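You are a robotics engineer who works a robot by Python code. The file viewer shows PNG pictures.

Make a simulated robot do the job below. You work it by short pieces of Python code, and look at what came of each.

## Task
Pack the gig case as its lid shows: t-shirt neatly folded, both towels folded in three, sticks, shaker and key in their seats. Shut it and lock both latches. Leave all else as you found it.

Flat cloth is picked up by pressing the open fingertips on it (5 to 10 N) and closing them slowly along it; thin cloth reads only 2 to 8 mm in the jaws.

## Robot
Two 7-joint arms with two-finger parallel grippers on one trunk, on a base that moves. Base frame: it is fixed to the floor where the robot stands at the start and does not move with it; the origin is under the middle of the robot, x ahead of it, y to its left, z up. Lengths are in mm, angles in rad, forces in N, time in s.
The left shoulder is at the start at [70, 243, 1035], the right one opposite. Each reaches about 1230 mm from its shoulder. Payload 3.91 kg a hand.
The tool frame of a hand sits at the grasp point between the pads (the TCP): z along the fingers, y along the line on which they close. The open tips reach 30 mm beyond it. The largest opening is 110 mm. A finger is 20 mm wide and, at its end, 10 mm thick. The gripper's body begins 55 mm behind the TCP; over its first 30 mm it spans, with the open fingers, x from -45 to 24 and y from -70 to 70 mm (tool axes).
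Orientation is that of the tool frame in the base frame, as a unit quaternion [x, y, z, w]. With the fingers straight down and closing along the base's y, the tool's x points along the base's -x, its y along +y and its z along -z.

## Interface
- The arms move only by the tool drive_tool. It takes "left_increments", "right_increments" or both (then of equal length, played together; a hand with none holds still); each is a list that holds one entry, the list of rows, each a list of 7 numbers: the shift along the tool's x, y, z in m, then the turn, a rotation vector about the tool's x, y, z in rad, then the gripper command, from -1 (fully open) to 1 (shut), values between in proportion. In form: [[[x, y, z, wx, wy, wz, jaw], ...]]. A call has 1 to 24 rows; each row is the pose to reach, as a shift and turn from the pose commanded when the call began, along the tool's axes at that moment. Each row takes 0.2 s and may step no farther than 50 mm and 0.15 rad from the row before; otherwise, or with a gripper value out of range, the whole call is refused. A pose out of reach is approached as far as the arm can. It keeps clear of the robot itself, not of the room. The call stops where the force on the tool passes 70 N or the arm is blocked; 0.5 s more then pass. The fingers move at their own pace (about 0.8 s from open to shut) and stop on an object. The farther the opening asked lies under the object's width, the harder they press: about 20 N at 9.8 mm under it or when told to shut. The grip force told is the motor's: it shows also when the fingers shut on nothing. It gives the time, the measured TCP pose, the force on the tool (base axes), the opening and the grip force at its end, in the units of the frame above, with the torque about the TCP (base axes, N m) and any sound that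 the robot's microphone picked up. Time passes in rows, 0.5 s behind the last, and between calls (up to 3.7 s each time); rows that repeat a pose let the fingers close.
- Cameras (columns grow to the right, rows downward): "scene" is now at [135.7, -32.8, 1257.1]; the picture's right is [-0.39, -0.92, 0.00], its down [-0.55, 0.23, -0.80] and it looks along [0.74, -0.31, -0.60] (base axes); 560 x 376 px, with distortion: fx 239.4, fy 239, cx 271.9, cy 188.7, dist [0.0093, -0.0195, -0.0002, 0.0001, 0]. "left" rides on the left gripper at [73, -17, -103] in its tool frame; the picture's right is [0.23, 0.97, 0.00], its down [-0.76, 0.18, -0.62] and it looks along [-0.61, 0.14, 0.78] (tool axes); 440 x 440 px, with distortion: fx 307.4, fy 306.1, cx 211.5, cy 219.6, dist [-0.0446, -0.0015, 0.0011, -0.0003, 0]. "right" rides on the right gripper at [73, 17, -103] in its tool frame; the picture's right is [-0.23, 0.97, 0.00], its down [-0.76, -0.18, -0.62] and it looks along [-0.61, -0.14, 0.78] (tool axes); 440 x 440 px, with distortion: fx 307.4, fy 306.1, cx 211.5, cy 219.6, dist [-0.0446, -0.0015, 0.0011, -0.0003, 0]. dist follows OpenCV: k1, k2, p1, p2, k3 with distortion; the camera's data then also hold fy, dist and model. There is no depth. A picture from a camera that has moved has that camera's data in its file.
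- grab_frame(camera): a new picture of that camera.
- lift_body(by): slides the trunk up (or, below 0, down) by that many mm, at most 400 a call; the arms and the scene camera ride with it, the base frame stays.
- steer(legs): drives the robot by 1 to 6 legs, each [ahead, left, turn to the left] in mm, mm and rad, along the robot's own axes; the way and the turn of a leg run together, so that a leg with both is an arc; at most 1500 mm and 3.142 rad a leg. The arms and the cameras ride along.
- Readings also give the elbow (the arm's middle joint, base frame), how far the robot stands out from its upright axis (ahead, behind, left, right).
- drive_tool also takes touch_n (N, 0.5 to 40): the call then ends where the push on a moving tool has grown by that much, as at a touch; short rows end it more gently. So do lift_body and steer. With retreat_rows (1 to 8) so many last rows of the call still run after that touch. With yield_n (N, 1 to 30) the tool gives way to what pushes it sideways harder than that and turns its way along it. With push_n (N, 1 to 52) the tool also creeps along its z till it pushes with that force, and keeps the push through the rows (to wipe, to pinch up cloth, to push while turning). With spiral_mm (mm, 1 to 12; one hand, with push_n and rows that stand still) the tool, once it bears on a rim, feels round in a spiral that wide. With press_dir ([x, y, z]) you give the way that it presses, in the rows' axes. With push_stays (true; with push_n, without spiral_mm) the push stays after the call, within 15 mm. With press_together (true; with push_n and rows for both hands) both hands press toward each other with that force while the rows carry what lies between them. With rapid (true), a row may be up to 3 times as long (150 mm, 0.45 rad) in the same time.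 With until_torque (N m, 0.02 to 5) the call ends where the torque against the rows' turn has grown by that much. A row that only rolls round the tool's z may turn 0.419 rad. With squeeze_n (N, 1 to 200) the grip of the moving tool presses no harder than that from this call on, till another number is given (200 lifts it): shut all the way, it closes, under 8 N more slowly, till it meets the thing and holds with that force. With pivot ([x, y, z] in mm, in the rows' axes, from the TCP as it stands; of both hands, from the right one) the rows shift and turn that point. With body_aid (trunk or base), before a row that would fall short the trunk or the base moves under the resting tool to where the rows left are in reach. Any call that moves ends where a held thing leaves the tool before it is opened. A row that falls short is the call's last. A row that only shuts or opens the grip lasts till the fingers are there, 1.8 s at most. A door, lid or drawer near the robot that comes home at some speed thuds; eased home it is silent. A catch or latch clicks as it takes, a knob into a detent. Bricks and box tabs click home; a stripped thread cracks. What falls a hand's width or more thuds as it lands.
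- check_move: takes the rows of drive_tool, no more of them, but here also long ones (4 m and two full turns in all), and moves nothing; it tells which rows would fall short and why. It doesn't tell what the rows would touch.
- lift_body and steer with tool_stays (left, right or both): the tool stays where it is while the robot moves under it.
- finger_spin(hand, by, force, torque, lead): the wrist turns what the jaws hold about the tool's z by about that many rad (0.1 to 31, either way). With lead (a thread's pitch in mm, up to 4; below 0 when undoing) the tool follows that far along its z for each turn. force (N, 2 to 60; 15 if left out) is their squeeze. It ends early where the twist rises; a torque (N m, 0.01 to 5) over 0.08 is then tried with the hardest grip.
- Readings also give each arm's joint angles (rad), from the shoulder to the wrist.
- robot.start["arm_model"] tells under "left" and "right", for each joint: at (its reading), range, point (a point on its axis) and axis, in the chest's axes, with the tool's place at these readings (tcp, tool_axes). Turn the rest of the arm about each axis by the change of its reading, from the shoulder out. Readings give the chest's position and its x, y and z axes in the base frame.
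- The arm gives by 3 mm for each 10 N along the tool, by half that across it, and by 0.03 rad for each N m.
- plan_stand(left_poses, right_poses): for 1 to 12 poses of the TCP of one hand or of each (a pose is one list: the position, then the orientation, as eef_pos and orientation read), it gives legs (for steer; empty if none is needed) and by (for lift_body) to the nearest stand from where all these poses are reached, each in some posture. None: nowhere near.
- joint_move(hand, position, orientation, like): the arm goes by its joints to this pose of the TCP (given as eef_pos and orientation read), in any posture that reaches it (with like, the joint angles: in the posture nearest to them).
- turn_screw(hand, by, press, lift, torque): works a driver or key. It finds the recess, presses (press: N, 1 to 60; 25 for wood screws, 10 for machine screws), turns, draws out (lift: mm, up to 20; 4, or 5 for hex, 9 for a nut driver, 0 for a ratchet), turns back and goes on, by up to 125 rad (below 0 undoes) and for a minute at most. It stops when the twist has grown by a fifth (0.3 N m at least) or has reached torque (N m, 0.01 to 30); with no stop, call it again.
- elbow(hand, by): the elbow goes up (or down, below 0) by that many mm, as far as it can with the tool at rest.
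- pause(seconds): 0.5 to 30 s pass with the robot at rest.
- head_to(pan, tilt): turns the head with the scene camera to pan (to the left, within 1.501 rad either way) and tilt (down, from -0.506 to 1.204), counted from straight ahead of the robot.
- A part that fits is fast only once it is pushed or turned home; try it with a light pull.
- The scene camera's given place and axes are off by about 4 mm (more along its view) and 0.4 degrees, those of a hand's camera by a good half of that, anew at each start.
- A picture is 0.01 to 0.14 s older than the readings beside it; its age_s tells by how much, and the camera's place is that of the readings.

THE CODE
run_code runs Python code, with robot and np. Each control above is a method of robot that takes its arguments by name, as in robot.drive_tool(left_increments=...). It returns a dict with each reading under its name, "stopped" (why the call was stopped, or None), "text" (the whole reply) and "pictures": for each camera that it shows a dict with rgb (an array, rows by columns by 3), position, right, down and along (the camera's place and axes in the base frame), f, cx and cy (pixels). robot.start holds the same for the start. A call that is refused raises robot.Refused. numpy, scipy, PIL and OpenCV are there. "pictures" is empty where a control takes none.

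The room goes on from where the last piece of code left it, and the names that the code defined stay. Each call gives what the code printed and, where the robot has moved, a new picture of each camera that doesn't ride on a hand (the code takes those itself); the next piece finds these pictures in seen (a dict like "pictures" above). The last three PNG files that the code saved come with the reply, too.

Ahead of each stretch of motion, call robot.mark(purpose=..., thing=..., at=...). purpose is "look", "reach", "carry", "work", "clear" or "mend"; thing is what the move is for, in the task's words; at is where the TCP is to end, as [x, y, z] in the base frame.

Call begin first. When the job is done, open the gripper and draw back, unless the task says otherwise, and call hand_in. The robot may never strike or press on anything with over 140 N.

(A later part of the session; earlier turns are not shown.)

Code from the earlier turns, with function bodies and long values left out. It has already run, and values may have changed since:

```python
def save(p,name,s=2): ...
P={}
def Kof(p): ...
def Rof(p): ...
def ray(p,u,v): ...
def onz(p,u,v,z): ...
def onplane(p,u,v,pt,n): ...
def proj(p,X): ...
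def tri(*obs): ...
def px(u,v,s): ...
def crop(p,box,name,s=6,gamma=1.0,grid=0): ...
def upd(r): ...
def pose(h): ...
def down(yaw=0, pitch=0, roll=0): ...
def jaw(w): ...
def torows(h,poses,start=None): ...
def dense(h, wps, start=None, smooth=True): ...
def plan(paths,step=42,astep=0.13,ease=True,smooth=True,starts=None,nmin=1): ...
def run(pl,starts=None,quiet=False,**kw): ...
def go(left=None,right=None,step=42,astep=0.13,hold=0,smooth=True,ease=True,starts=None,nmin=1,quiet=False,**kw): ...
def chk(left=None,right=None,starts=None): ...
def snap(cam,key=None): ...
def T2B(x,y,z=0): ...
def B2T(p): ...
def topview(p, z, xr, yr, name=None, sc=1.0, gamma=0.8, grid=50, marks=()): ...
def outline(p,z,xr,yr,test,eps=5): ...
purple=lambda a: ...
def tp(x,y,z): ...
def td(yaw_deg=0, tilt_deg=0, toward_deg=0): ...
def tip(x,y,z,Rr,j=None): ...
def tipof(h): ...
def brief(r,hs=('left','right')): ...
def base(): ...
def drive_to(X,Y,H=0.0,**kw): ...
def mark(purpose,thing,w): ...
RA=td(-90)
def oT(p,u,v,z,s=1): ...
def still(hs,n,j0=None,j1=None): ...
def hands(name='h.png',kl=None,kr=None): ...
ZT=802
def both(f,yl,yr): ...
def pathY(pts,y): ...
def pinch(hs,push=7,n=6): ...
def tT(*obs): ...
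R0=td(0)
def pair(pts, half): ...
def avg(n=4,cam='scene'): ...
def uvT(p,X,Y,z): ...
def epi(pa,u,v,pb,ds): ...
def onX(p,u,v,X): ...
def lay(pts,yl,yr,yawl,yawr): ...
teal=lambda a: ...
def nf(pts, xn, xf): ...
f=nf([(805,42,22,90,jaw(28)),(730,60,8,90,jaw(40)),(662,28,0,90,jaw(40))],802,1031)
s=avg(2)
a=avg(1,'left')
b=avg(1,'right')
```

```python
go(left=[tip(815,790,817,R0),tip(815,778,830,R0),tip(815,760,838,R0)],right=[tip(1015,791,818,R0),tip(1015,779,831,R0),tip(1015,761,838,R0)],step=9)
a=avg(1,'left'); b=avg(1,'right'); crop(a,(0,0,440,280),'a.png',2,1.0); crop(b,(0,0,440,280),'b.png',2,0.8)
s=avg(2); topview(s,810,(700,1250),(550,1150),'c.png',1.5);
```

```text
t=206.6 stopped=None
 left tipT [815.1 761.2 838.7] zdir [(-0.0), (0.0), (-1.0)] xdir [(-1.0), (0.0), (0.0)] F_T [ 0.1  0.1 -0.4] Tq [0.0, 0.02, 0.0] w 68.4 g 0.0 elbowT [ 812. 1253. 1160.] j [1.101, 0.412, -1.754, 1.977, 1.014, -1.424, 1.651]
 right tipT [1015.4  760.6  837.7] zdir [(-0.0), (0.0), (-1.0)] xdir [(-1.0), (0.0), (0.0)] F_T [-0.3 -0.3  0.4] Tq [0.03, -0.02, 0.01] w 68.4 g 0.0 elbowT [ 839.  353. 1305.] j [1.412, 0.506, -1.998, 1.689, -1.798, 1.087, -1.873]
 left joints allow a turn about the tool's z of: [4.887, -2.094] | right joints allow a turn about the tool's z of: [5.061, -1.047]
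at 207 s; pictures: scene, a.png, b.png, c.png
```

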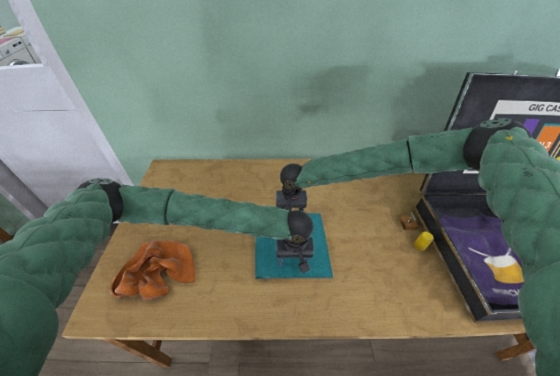

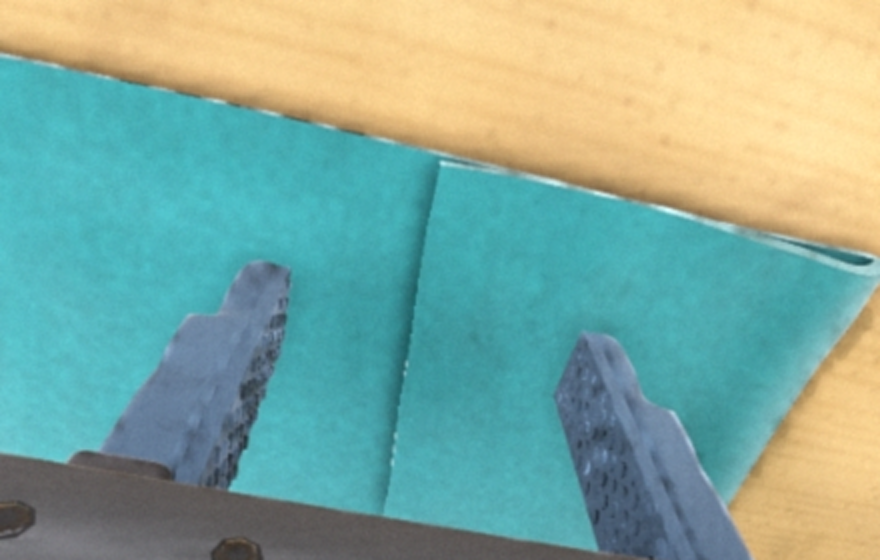

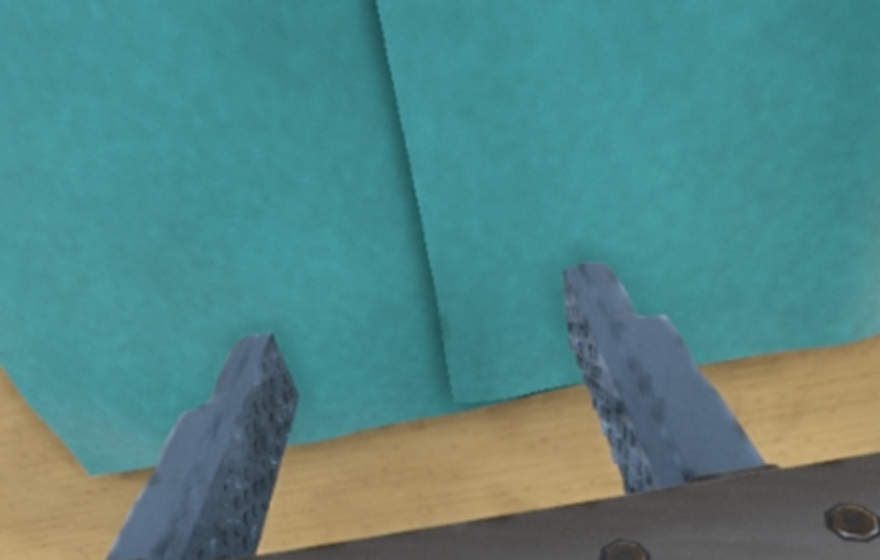

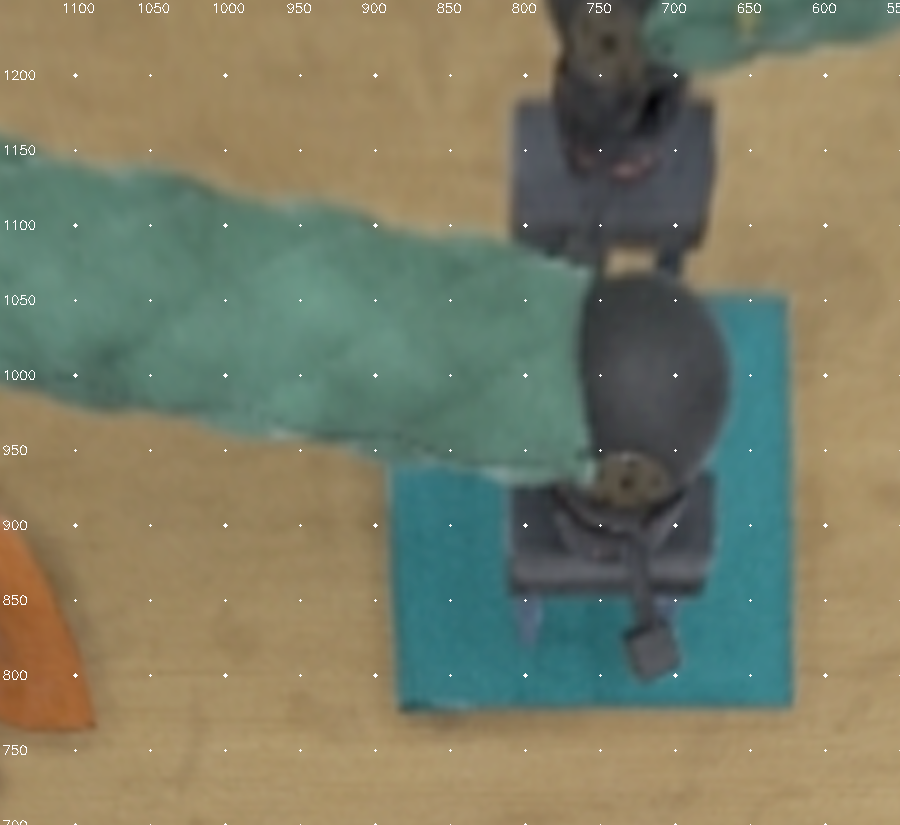

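```python
print('L: flap corner',oT(a,440,163,809,2),'flap edge',oT(a,385,510,809,2),'crease',oT(a,879,270,809,2),oT(a,730,505,809,2))
print('R: flap corner',oT(b,453,402,809,2),'flap edge',oT(b,377,2,809,2),'far corner',oT(b,90,474,805,2),oT(b,2,370,805,2))
```

```text
L: flap corner [779.7 757.6 809. ] flap edge [903.2 767.3 809. ] crease [777.8 886.2 809. ] [872.2 892.8 809. ]
R: flap corner [1053.9  760.9  809. ] flap edge [945.9 766.1 809. ] far corner [1057.4  626.2  805. ] [1010.9  622.7  805. ]
at 207 s; pictures: none, as the robot has not moved
```

```python
mark('reach','teal towel',tip(802,648,ZT+7,R0))
go(left=[tip(804,665,ZT+32,R0,jaw(42)),tip(802,648,ZT+7,R0,jaw(40))],right=[tip(1030,667,ZT+32,R0,jaw(42)),tip(1033,650,ZT+7,R0,jaw(40))],step=24,quiet=True)
mark('work','teal towel',tip(802,824,ZT+22,R0))
pinch(('left','right'),8,3)
s=avg(1); topview(s,810,(700,1250),(550,1150),'c.png',1.5); hands();
```

```text
t=209.6 stopped=None
 left tipT [801.8 647.5 803.5] zdir [(-0.0), (-0.0), (-1.0)] xdir [(-1.0), (0.0), (0.0)] F_T [0.6 0.3 8.6] Tq [0.09, -0.04, 0.0] w 38.9 g 0.0 elbowT [ 820. 1143. 1121.] j [1.04, 0.201, -1.756, 1.796, 0.986, -1.424, 1.688]
 right tipT [1032.9  650.3  804.5] zdir [(-0.0), (-0.0), (-1.0)] xdir [(-1.0), (0.0), (0.0)] F_T [-0.6 -0.6  6. ] Tq [-0.01, 0.01, 0.03] w 39.2 g 0.0 elbowT [ 804.  292. 1302.] j [1.393, 0.632, -2.037, 1.648, -1.801, 1.023, -2.025]
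 left joints allow a turn about the tool's z of: [4.887, -2.094] | right joints allow a turn about the tool's z of: [5.236, -0.873]
t=215.9 stopped=None
 left tipT [802.1 647.6 803.7] zdir [(-0.0), (-0.0), (-1.0)] xdir [(-1.0), (0.0), (0.0)] F_T [-0.2  0.6  9.1] Tq [0.02, 0.03, 0.0] w 6.1 g 4.6 elbowT [ 820. 1142. 1120.] j [1.038, 0.201, -1.752, 1.794, 0.988, -1.429, 1.686]
 right tipT [1033.3  650.8  804.6] zdir [(0.0), (-0.0), (-1.0)] xdir [(-1.0), (0.0), (-0.0)] F_T [0.9 1.9 6.1] Tq [-0.01, -0.01, 0.01] w 4.7 g 20.2 elbowT [ 804.  291. 1301.] j [1.391, 0.634, -2.033, 1.649, -1.803, 1.019, -2.025]
 left joints allow a turn about the tool's z of: [4.887, -2.094] | right joints allow a turn about the tool's z of: [5.236, -0.873]
at 216 s; pictures: scene, c.png, h.png
```

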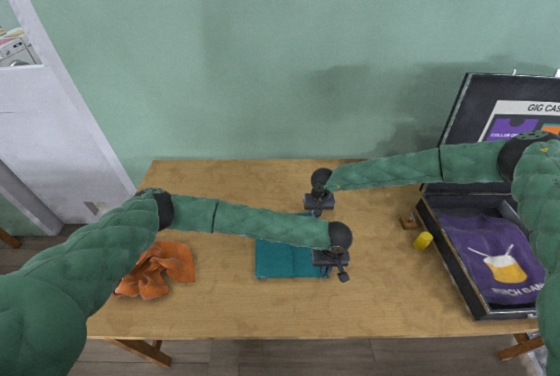

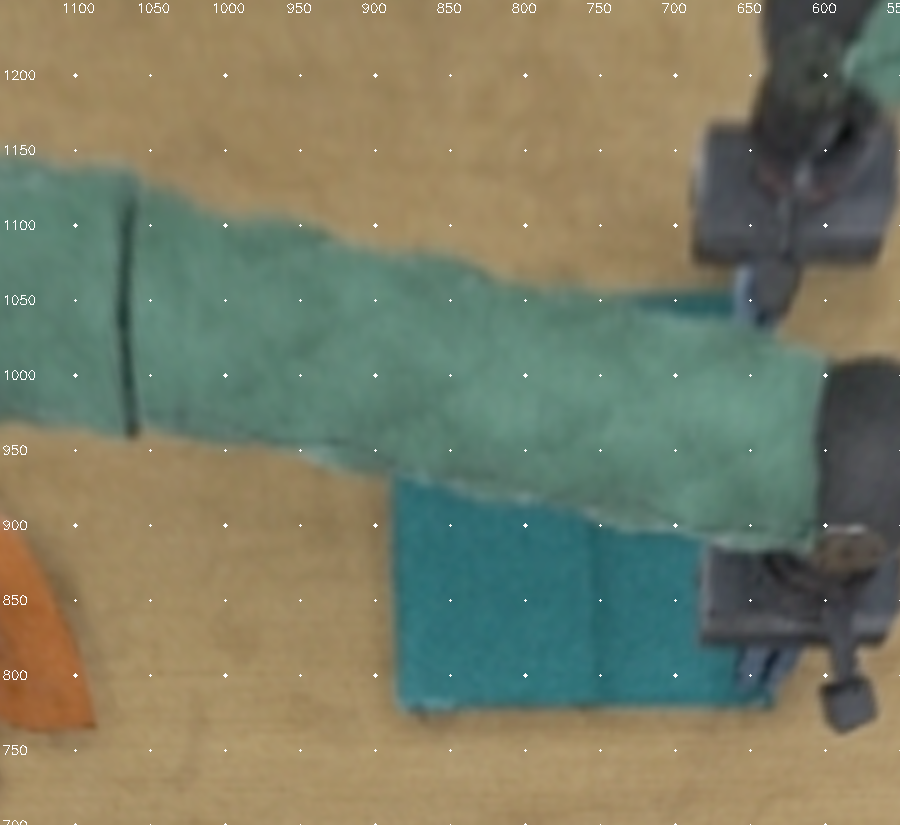

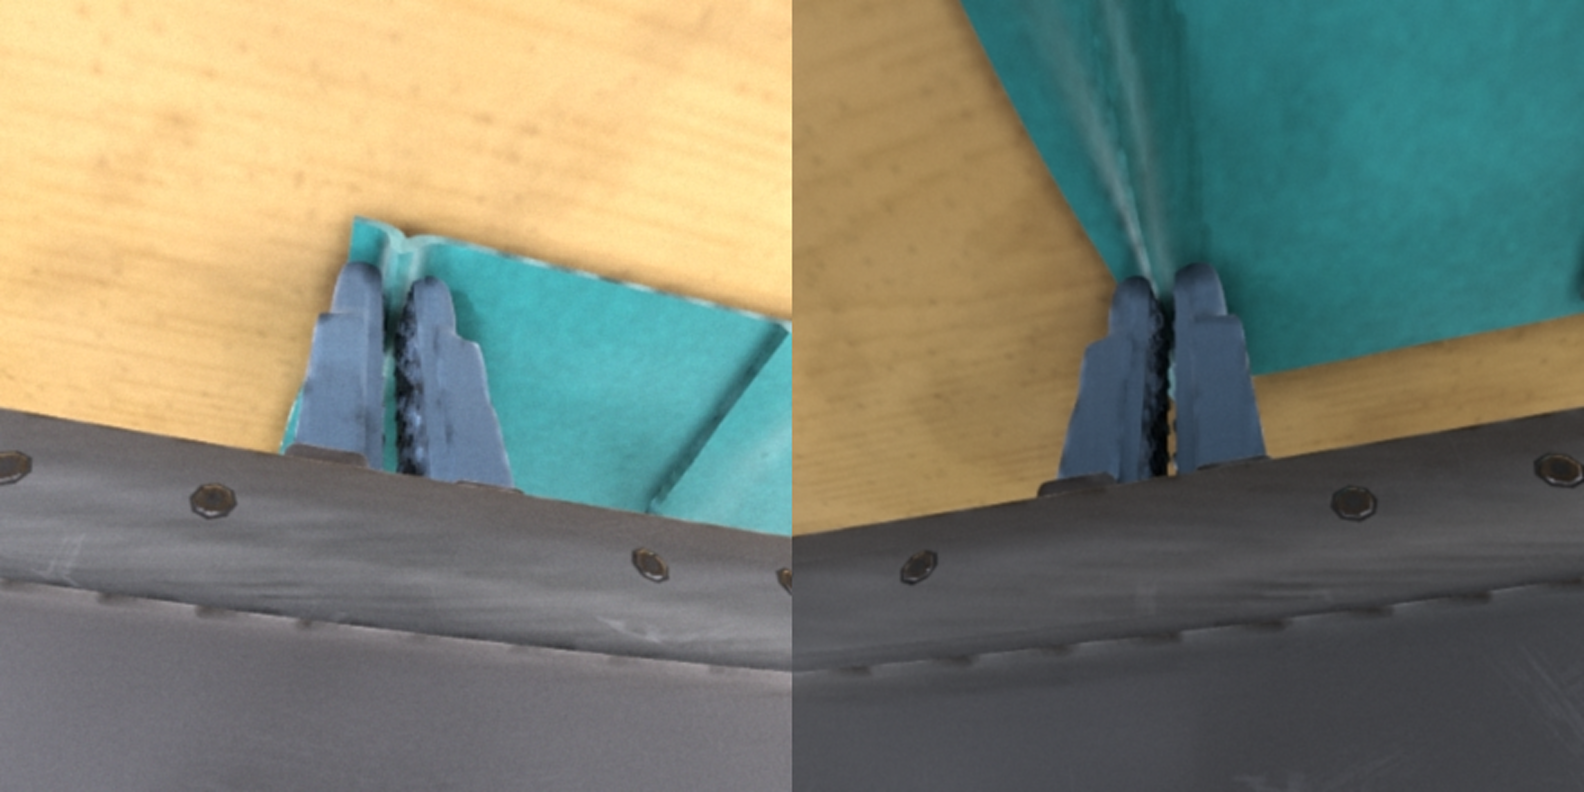

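```python
f=nf([(656,22,0,270,None),(696,66,5,270,None),(748,80,10,270,None),(794,60,12,270,None),(829,22,8,270,None)],801,1034)
go(**f,step=18)
f=nf([(829,22,0,270,jaw(66))],810,1024)
go(**f,nmin=4)
a,b=hands(); s=avg(1); topview(s,812,(700,1250),(550,1150),'c.png',1.5);
```

```text
t=220.1 stopped=None
 left tipT [800.4 828.6 819.9] zdir [(0.0), (-0.14), (-0.99)] xdir [(-1.0), (-0.0), (0.0)] F_T [0.8 0.3 0.2] Tq [-0.02, -0.03, 0.01] w 5.8 g 3.5 elbowT [ 756. 1347. 1152.] j [1.026, 0.604, -1.731, 2.072, 0.935, -1.257, 1.566]
 right tipT [1033.8  828.7  819.9] zdir [(-0.0), (-0.15), (-0.99)] xdir [(-1.0), (-0.0), (0.0)] F_T [-1.2 -0.2  1.6] Tq [0.0, 0.04, 0.0] w 4.3 g 19.6 elbowT [ 873.  451. 1294.] j [1.401, 0.311, -2.025, 1.538, -1.787, 1.206, -1.819]
 left joints allow a turn about the tool's z of: [5.061, -2.618] | right joints allow a turn about the tool's z of: [5.411, -1.047]
t=221.9 stopped=None
 left tipT [810.3 829.7 824.7] zdir [(0.0), (-0.0), (-1.0)] xdir [(-1.0), (0.0), (-0.0)] F_T [ 0.1 -0.2 -0.3] Tq [0.02, 0.01, 0.0] w 65.9 g 0.1 elbowT [ 779. 1318. 1159.] j [1.065, 0.545, -1.751, 2.04, 0.962, -1.396, 1.595]
 right tipT [1023.8  828.2  824.1] zdir [(-0.0), (0.0), (-1.0)] xdir [(-1.0), (0.0), (0.0)] F_T [-0.2  0.2  0.5] Tq [-0.04, -0.02, 0.01] w 66.2 g 0.1 elbowT [ 860.  412. 1287.] j [1.381, 0.387, -1.981, 1.6, -1.791, 1.1, -1.834]
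 left joints allow a turn about the tool's z of: [4.887, -2.269] | right joints allow a turn about the tool's z of: [5.585, -1.047]
at 222 s; pictures: scene, h.png, c.png
```

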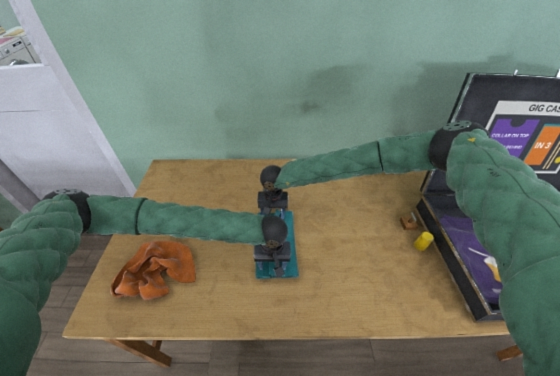

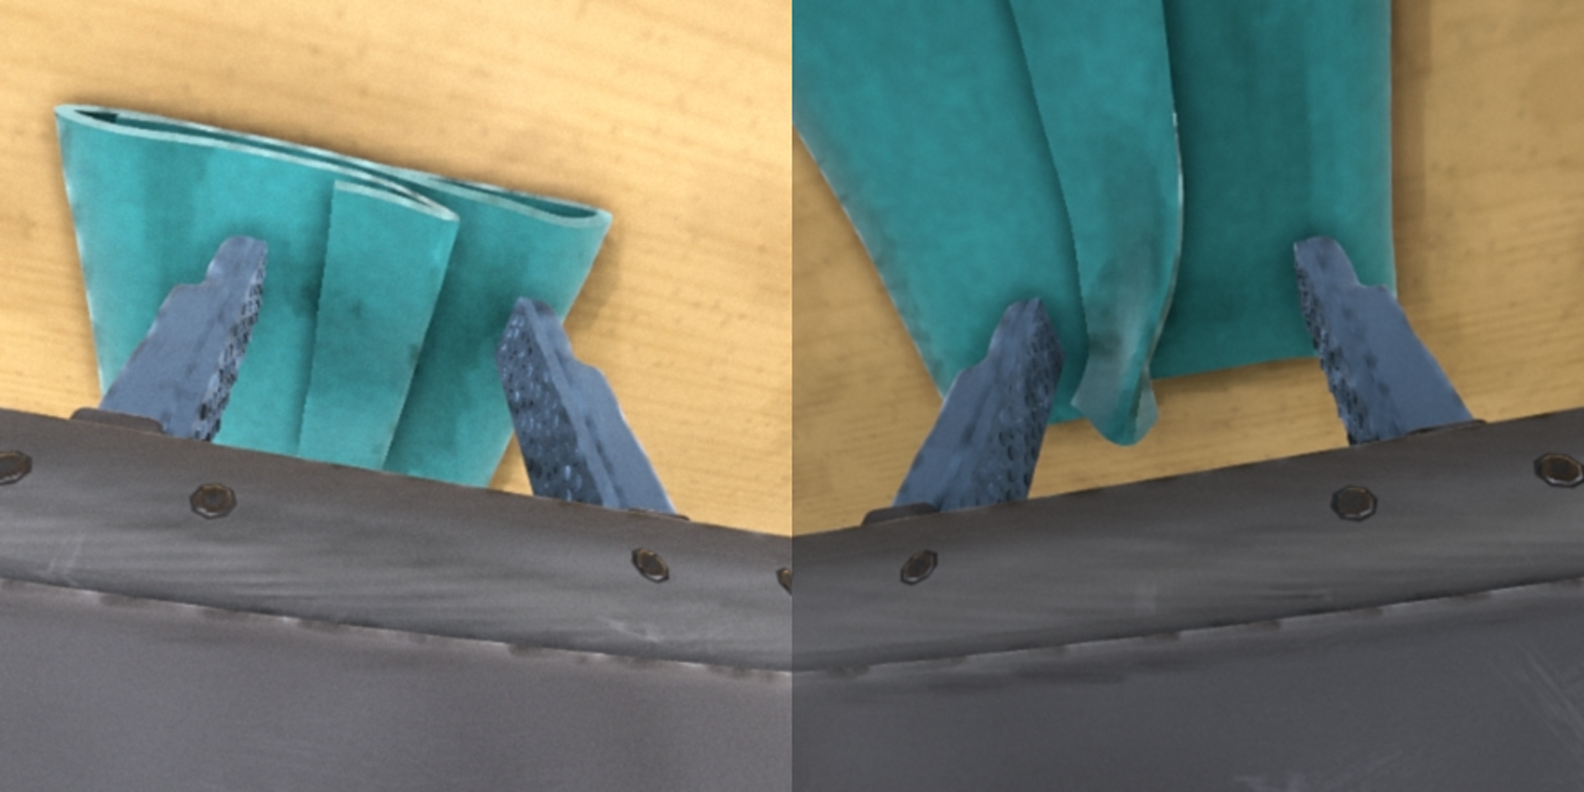

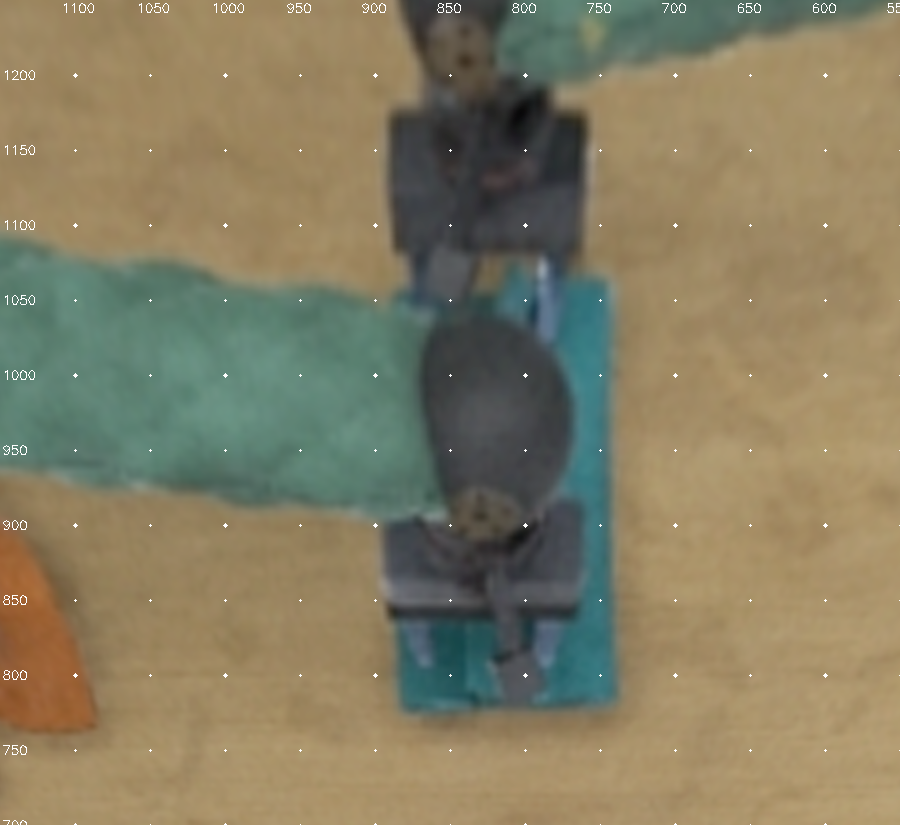

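```python
print(oT(a,335,182,818,1.8),oT(a,300,455,818,1.8),oT(b,283,400,818,1.8),oT(b,285,260,818,1.8),oT(b,220,2,818,1.8))
ys=[(830,814),(843,813.5),(853,821),(865,834),(884,843)]
go(left=[tip(812,y,z,R0) for y,z in ys],right=[tip(1020,y-2,z+0.5,R0) for y,z in ys],step=9)
a,b=hands();
```

```text
[781.3 811.4 818. ] [878.1 816.3 818. ] [1052.3  788.2  818. ] [1006.4  805.1  818. ] [947.9 811.1 818. ]
t=224.3 stopped=None
 left tipT [811.6 883.7 842.9] zdir [(0.0), (-0.0), (-1.0)] xdir [(-1.0), (-0.0), (-0.0)] F_T [-0.2 -0.3 -0.1] Tq [0.04, -0.01, 0.0] w 65.9 g 0.1 elbowT [ 759. 1369. 1182.] j [1.089, 0.653, -1.749, 2.108, 0.977, -1.384, 1.553]
 right tipT [1020.1  882.1  844.1] zdir [(-0.0), (0.0), (-1.0)] xdir [(-1.0), (-0.0), (0.0)] F_T [-0.4  0.1  0.5] Tq [-0.01, -0.05, 0.0] w 66.2 g 0.2 elbowT [ 872.  450. 1289.] j [1.391, 0.314, -1.955, 1.583, -1.772, 1.136, -1.801]
 left joints allow a turn about the tool's z of: [4.887, -2.094] | right joints allow a turn about the tool's z of: [5.411, -1.047]
at 224 s; pictures: scene, h.png
```

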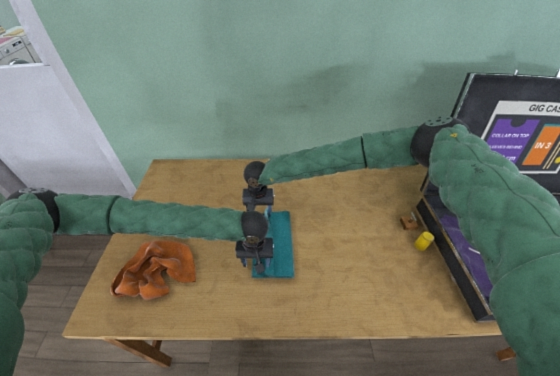

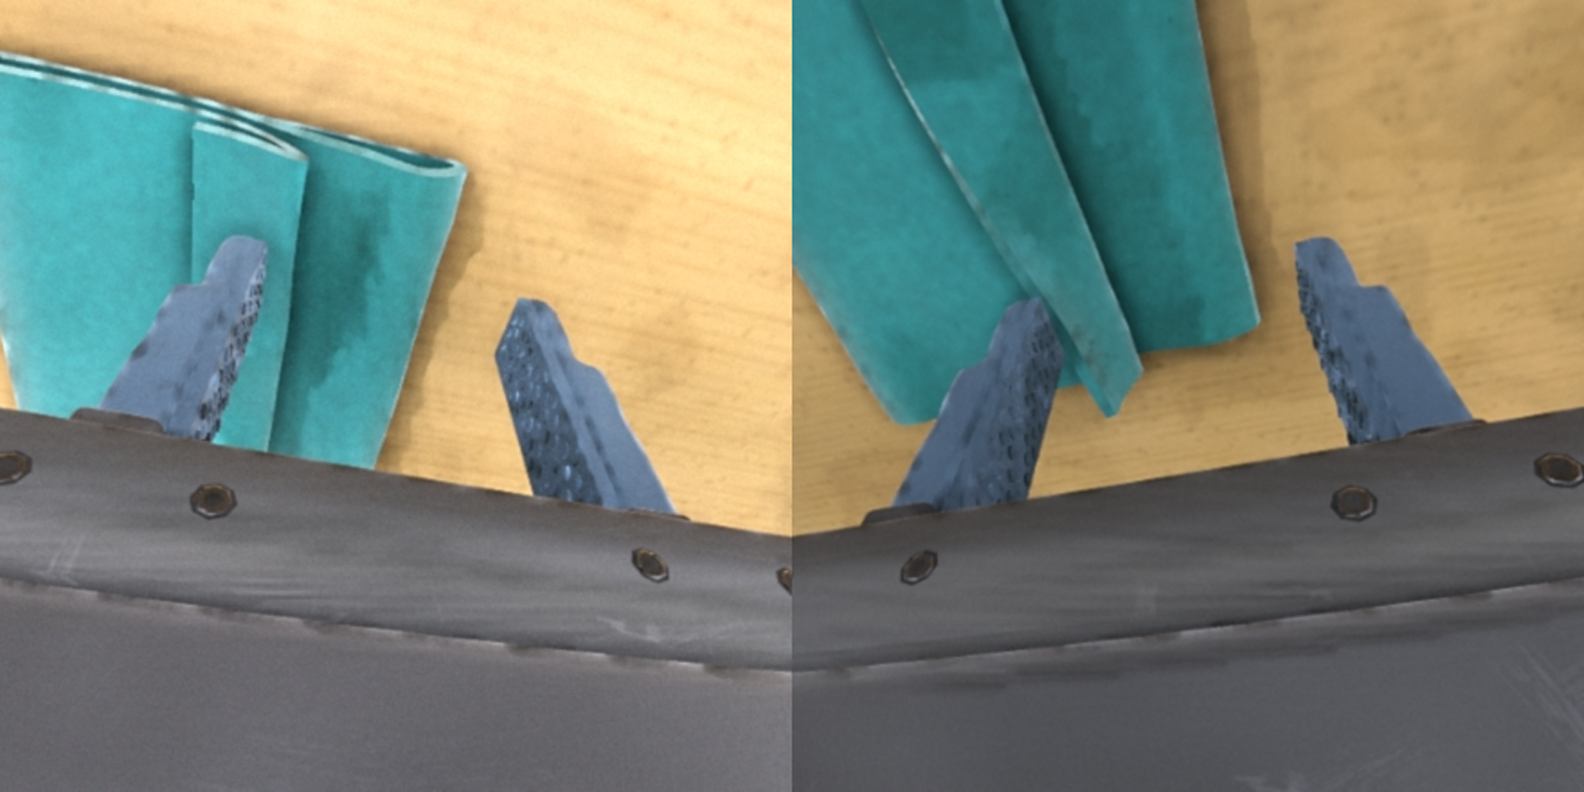

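```python
a=avg(2,'left'); b=avg(2,'right'); s=avg(3)
topview(a,818,(750,930),(720,940),'a.png',4,grid=20); topview(b,818,(900,1100),(720,940),'b.png',4,grid=20); topview(s,815,(700,1150),(650,1050),'c.png',2,0.7);
crop(a,(60,30,300,130),'d.png',6)
```

```text
at 224 s; pictures: b.png, c.png, d.png
```

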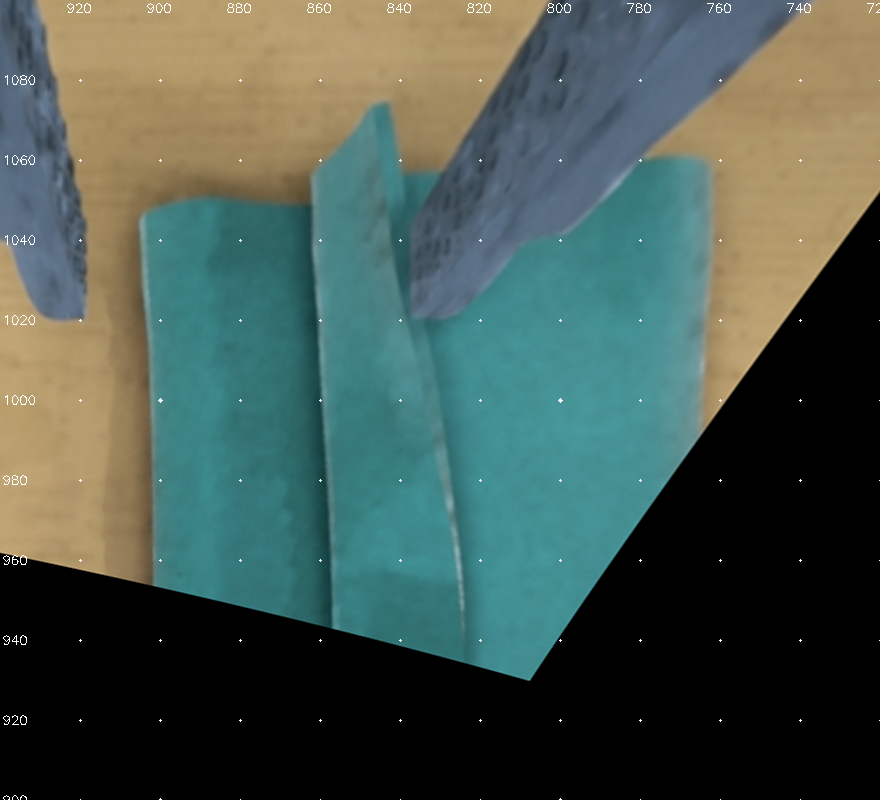

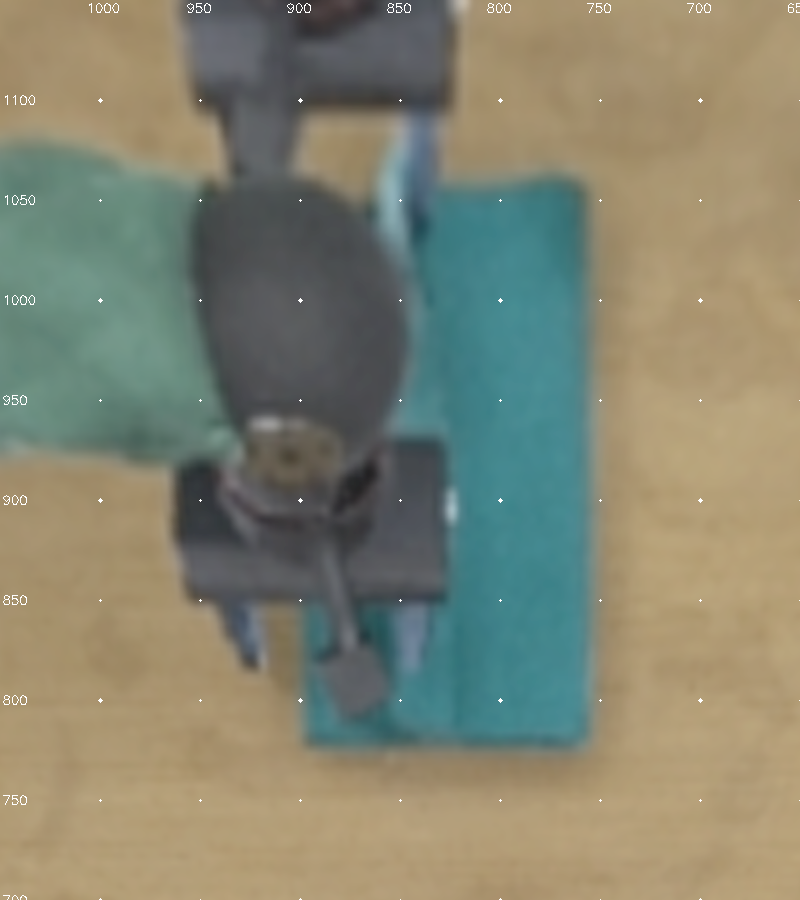

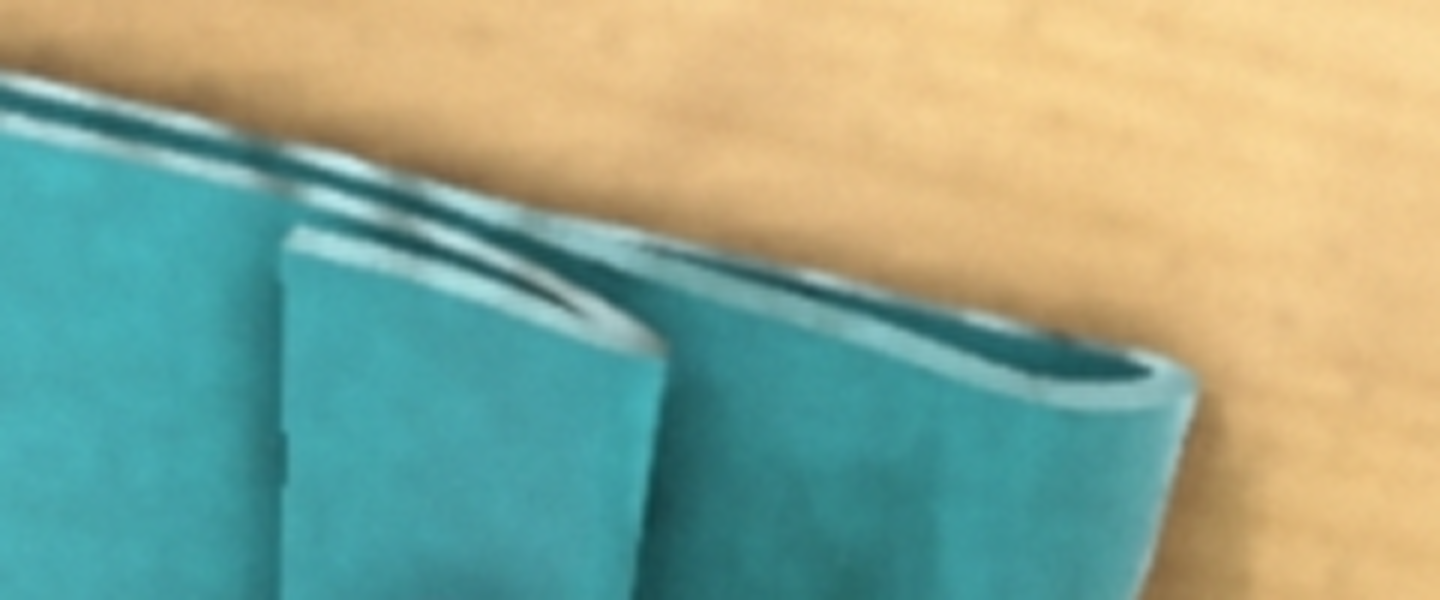

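```python
mark('mend','teal towel',tip(812,895,843,R0))
ysl=[(845,835),(841,817),(856,816.5),(866,824),(878,837),(898,843)]
ysr=[(868,840),(866,826),(878,824),(886,825),(896,827),(912,832)]
go(left=[tip(808,y,z,R0) for y,z in ysl],right=[tip(1012,y,z,R0) for y,z in ysr],step=10)
a,b=hands();
```

```text
t=227.6 stopped=None
 left tipT [808.1 898.2 843. ] zdir [(-0.01), (0.0), (-1.0)] xdir [(-1.0), (0.0), (0.01)] F_T [ 0.   0.1 -0.3] Tq [0.0, 0.0, 0.0] w 65.9 g 0.0 elbowT [ 753. 1380. 1188.] j [1.096, 0.677, -1.758, 2.121, 0.986, -1.381, 1.541]
 right tipT [1012.   912.4  831.8] zdir [(0.01), (-0.0), (-1.0)] xdir [(-1.0), (-0.0), (-0.01)] F_T [0.2 0.2 0.5] Tq [-0.04, 0.02, 0.02] w 66.2 g 0.0 elbowT [ 876.  477. 1277.] j [1.368, 0.265, -1.955, 1.555, -1.794, 1.136, -1.768]
 left joints allow a turn about the tool's z of: [4.887, -2.094] | right joints allow a turn about the tool's z of: [5.411, -1.222]
at 228 s; pictures: scene, h.png
```

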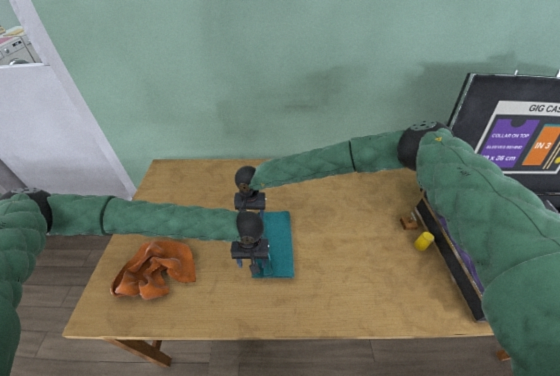

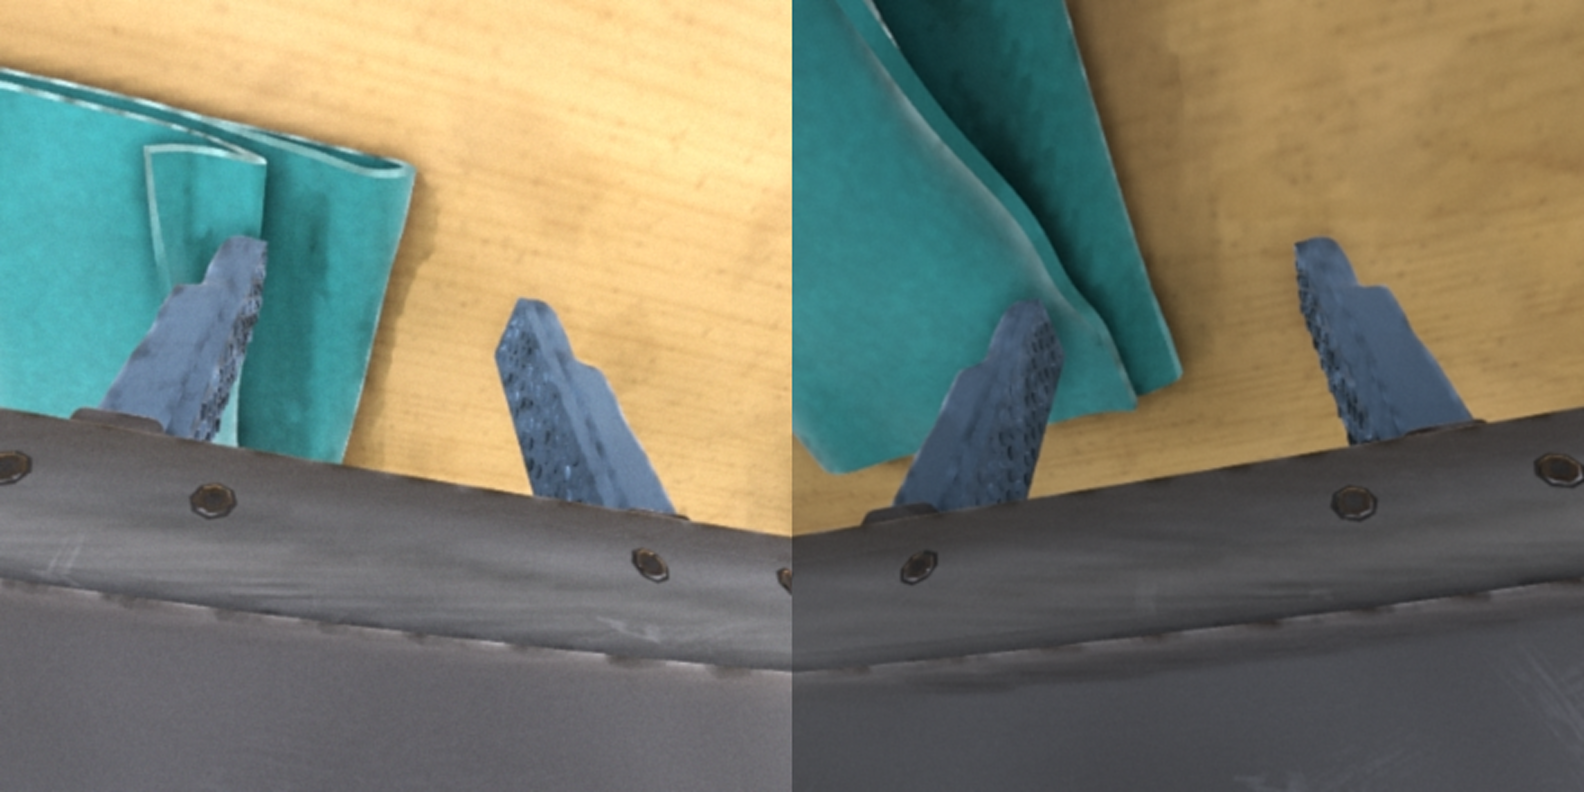

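```python
go(left=[tip(800,960,900,td(-5)),tip(790,1130,1020,td(-30),jaw(60))],step=36,quiet=True)
go(right=[tip(990,904,826,R0),tip(900,902,826,R0),tip(810,904,826,R0)],step=16)
b=snap('right'); crop(b,(0,0,440,280),'b.png',2,0.8); s=avg(2); topview(s,815,(700,1150),(650,1050),'c.png',2,0.7);
```

```text
t=233.9 stopped=None
 right tipT [809.9 904.8 826.3] zdir [(0.0), (-0.0), (-1.0)] xdir [(-1.0), (0.0), (-0.0)] F_T [-0.1  0.3  0.2] Tq [-0.03, -0.03, 0.02] w 66.2 g 0.0 elbowT [ 864.  449. 1257.] j [1.33, 0.316, -2.033, 1.958, -2.028, 1.183, -1.349]
 right joints allow a turn about the tool's z of: [5.236, -1.92]
at 234 s; pictures: scene, b.png, c.png
```

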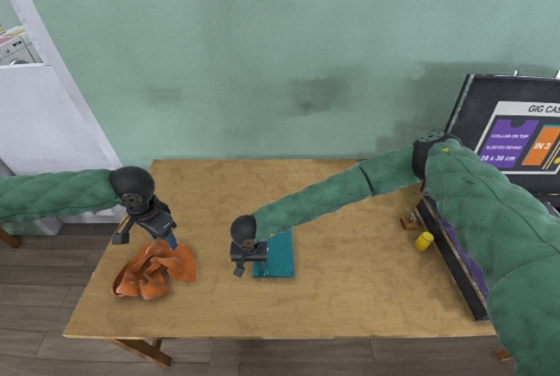

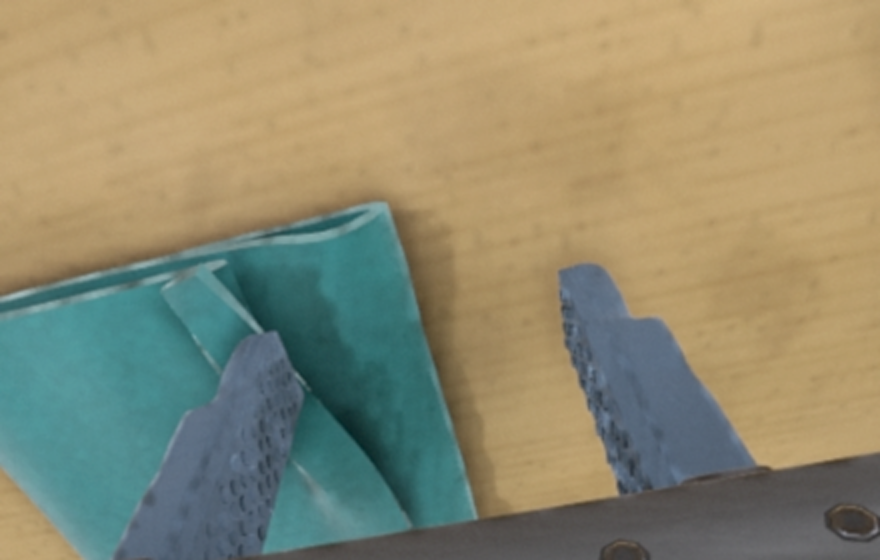

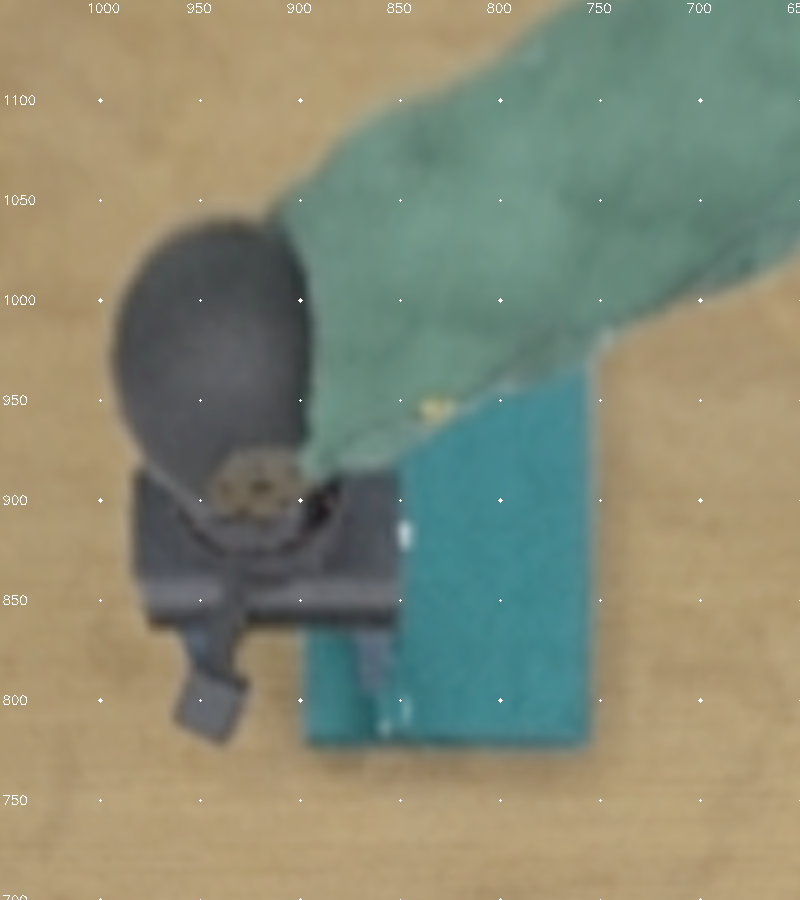

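```python
go(right=[tip(790,908,825,R0),tip(778,922,825,R0),tip(775,925,850,R0)],step=12,quiet=True)
mark('reach','teal towel',tip(812,827,ZT+14,RA))
go(right=[tip(790,880,880,td(-40),jaw(56)),tip(812,827,875,RA,jaw(56))],step=30)
b=snap('right'); crop(b,(0,0,440,280),'b.png',2,0.8); s=avg(2); topview(s,815,(700,1150),(650,1050),'c.png',2,0.7);
```

```text
t=238.6 stopped=None
 right tipT [812.1 827.3 874.6] zdir [(0.0), (0.0), (-1.0)] xdir [(-0.01), (1.0), (0.0)] F_T [ 0.4 -0.2  0.3] Tq [0.01, 0.06, 0.02] w 56.2 g 0.0 elbowT [ 801.  336. 1209.] j [1.187, 0.545, -1.794, 2.096, -2.082, 1.386, 0.056]
 right joints allow a turn about the tool's z of: [3.491, -3.316]
at 239 s; pictures: scene, b.png, c.png
```

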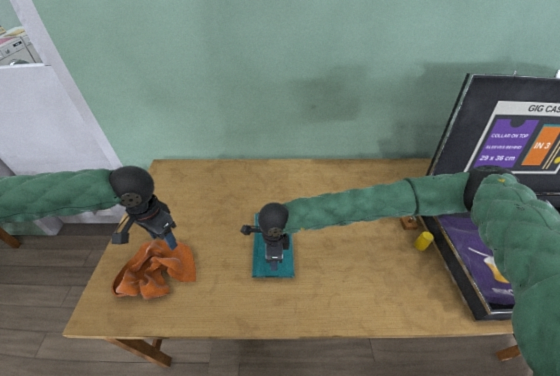

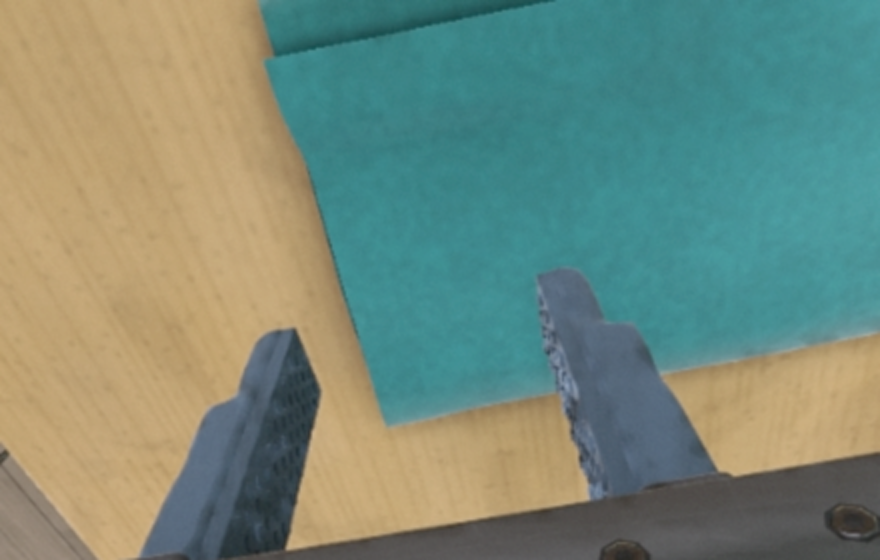

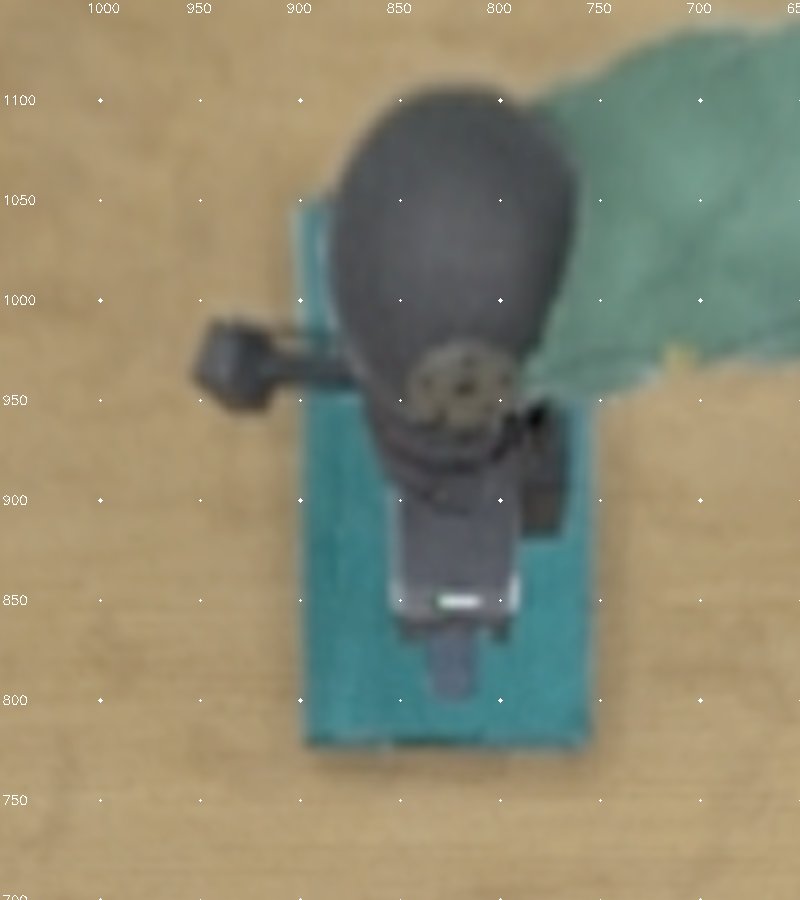

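```python
print(oT(b,267,60,817,2),oT(b,388,427,812,2),oT(b,878,335,812,2),oT(b,552,2,817,2))
go(right=[tip(814,827,818,RA)],step=20,quiet=True)
mark('work','teal towel',tip(814,827,810,RA))
pinch(('right',),9,4)
b=snap('right'); crop(b,(0,0,440,280),'b.png',2,0.8); s=avg(2); topview(s,815,(700,1150),(650,1050),'c.png',2,0.7);
```

```text
[783.  889.5 817. ] [781.9 758.2 812. ] [967.2 760.4 812. ] [859.1 885.8 817. ]
t=240.7 stopped=None
 right tipT [814.8 827.  811.7] zdir [(-0.0), (0.0), (-1.0)] xdir [(0.0), (1.0), (0.0)] F_T [0.6 0.1 3.6] Tq [-0.03, -0.05, 0.03] w 56.2 g 0.0 elbowT [ 793.  344. 1181.] j [1.127, 0.525, -1.838, 2.009, -2.15, 1.318, 0.038]
 right joints allow a turn about the tool's z of: [3.665, -3.316]
t=243.6 stopped=None
 right tipT [813.7 827.2 810.7] zdir [(0.0), (0.0), (-1.0)] xdir [(0.0), (1.0), (0.0)] F_T [-0.7 -0.1 11.1] Tq [-0.12, 0.04, 0.0] w 13.0 g 19.9 elbowT [ 793.  344. 1180.] j [1.126, 0.525, -1.838, 2.007, -2.154, 1.318, 0.042]
 right joints allow a turn about the tool's z of: [3.665, -3.316]
at 244 s; pictures: scene, b.png, c.png
```

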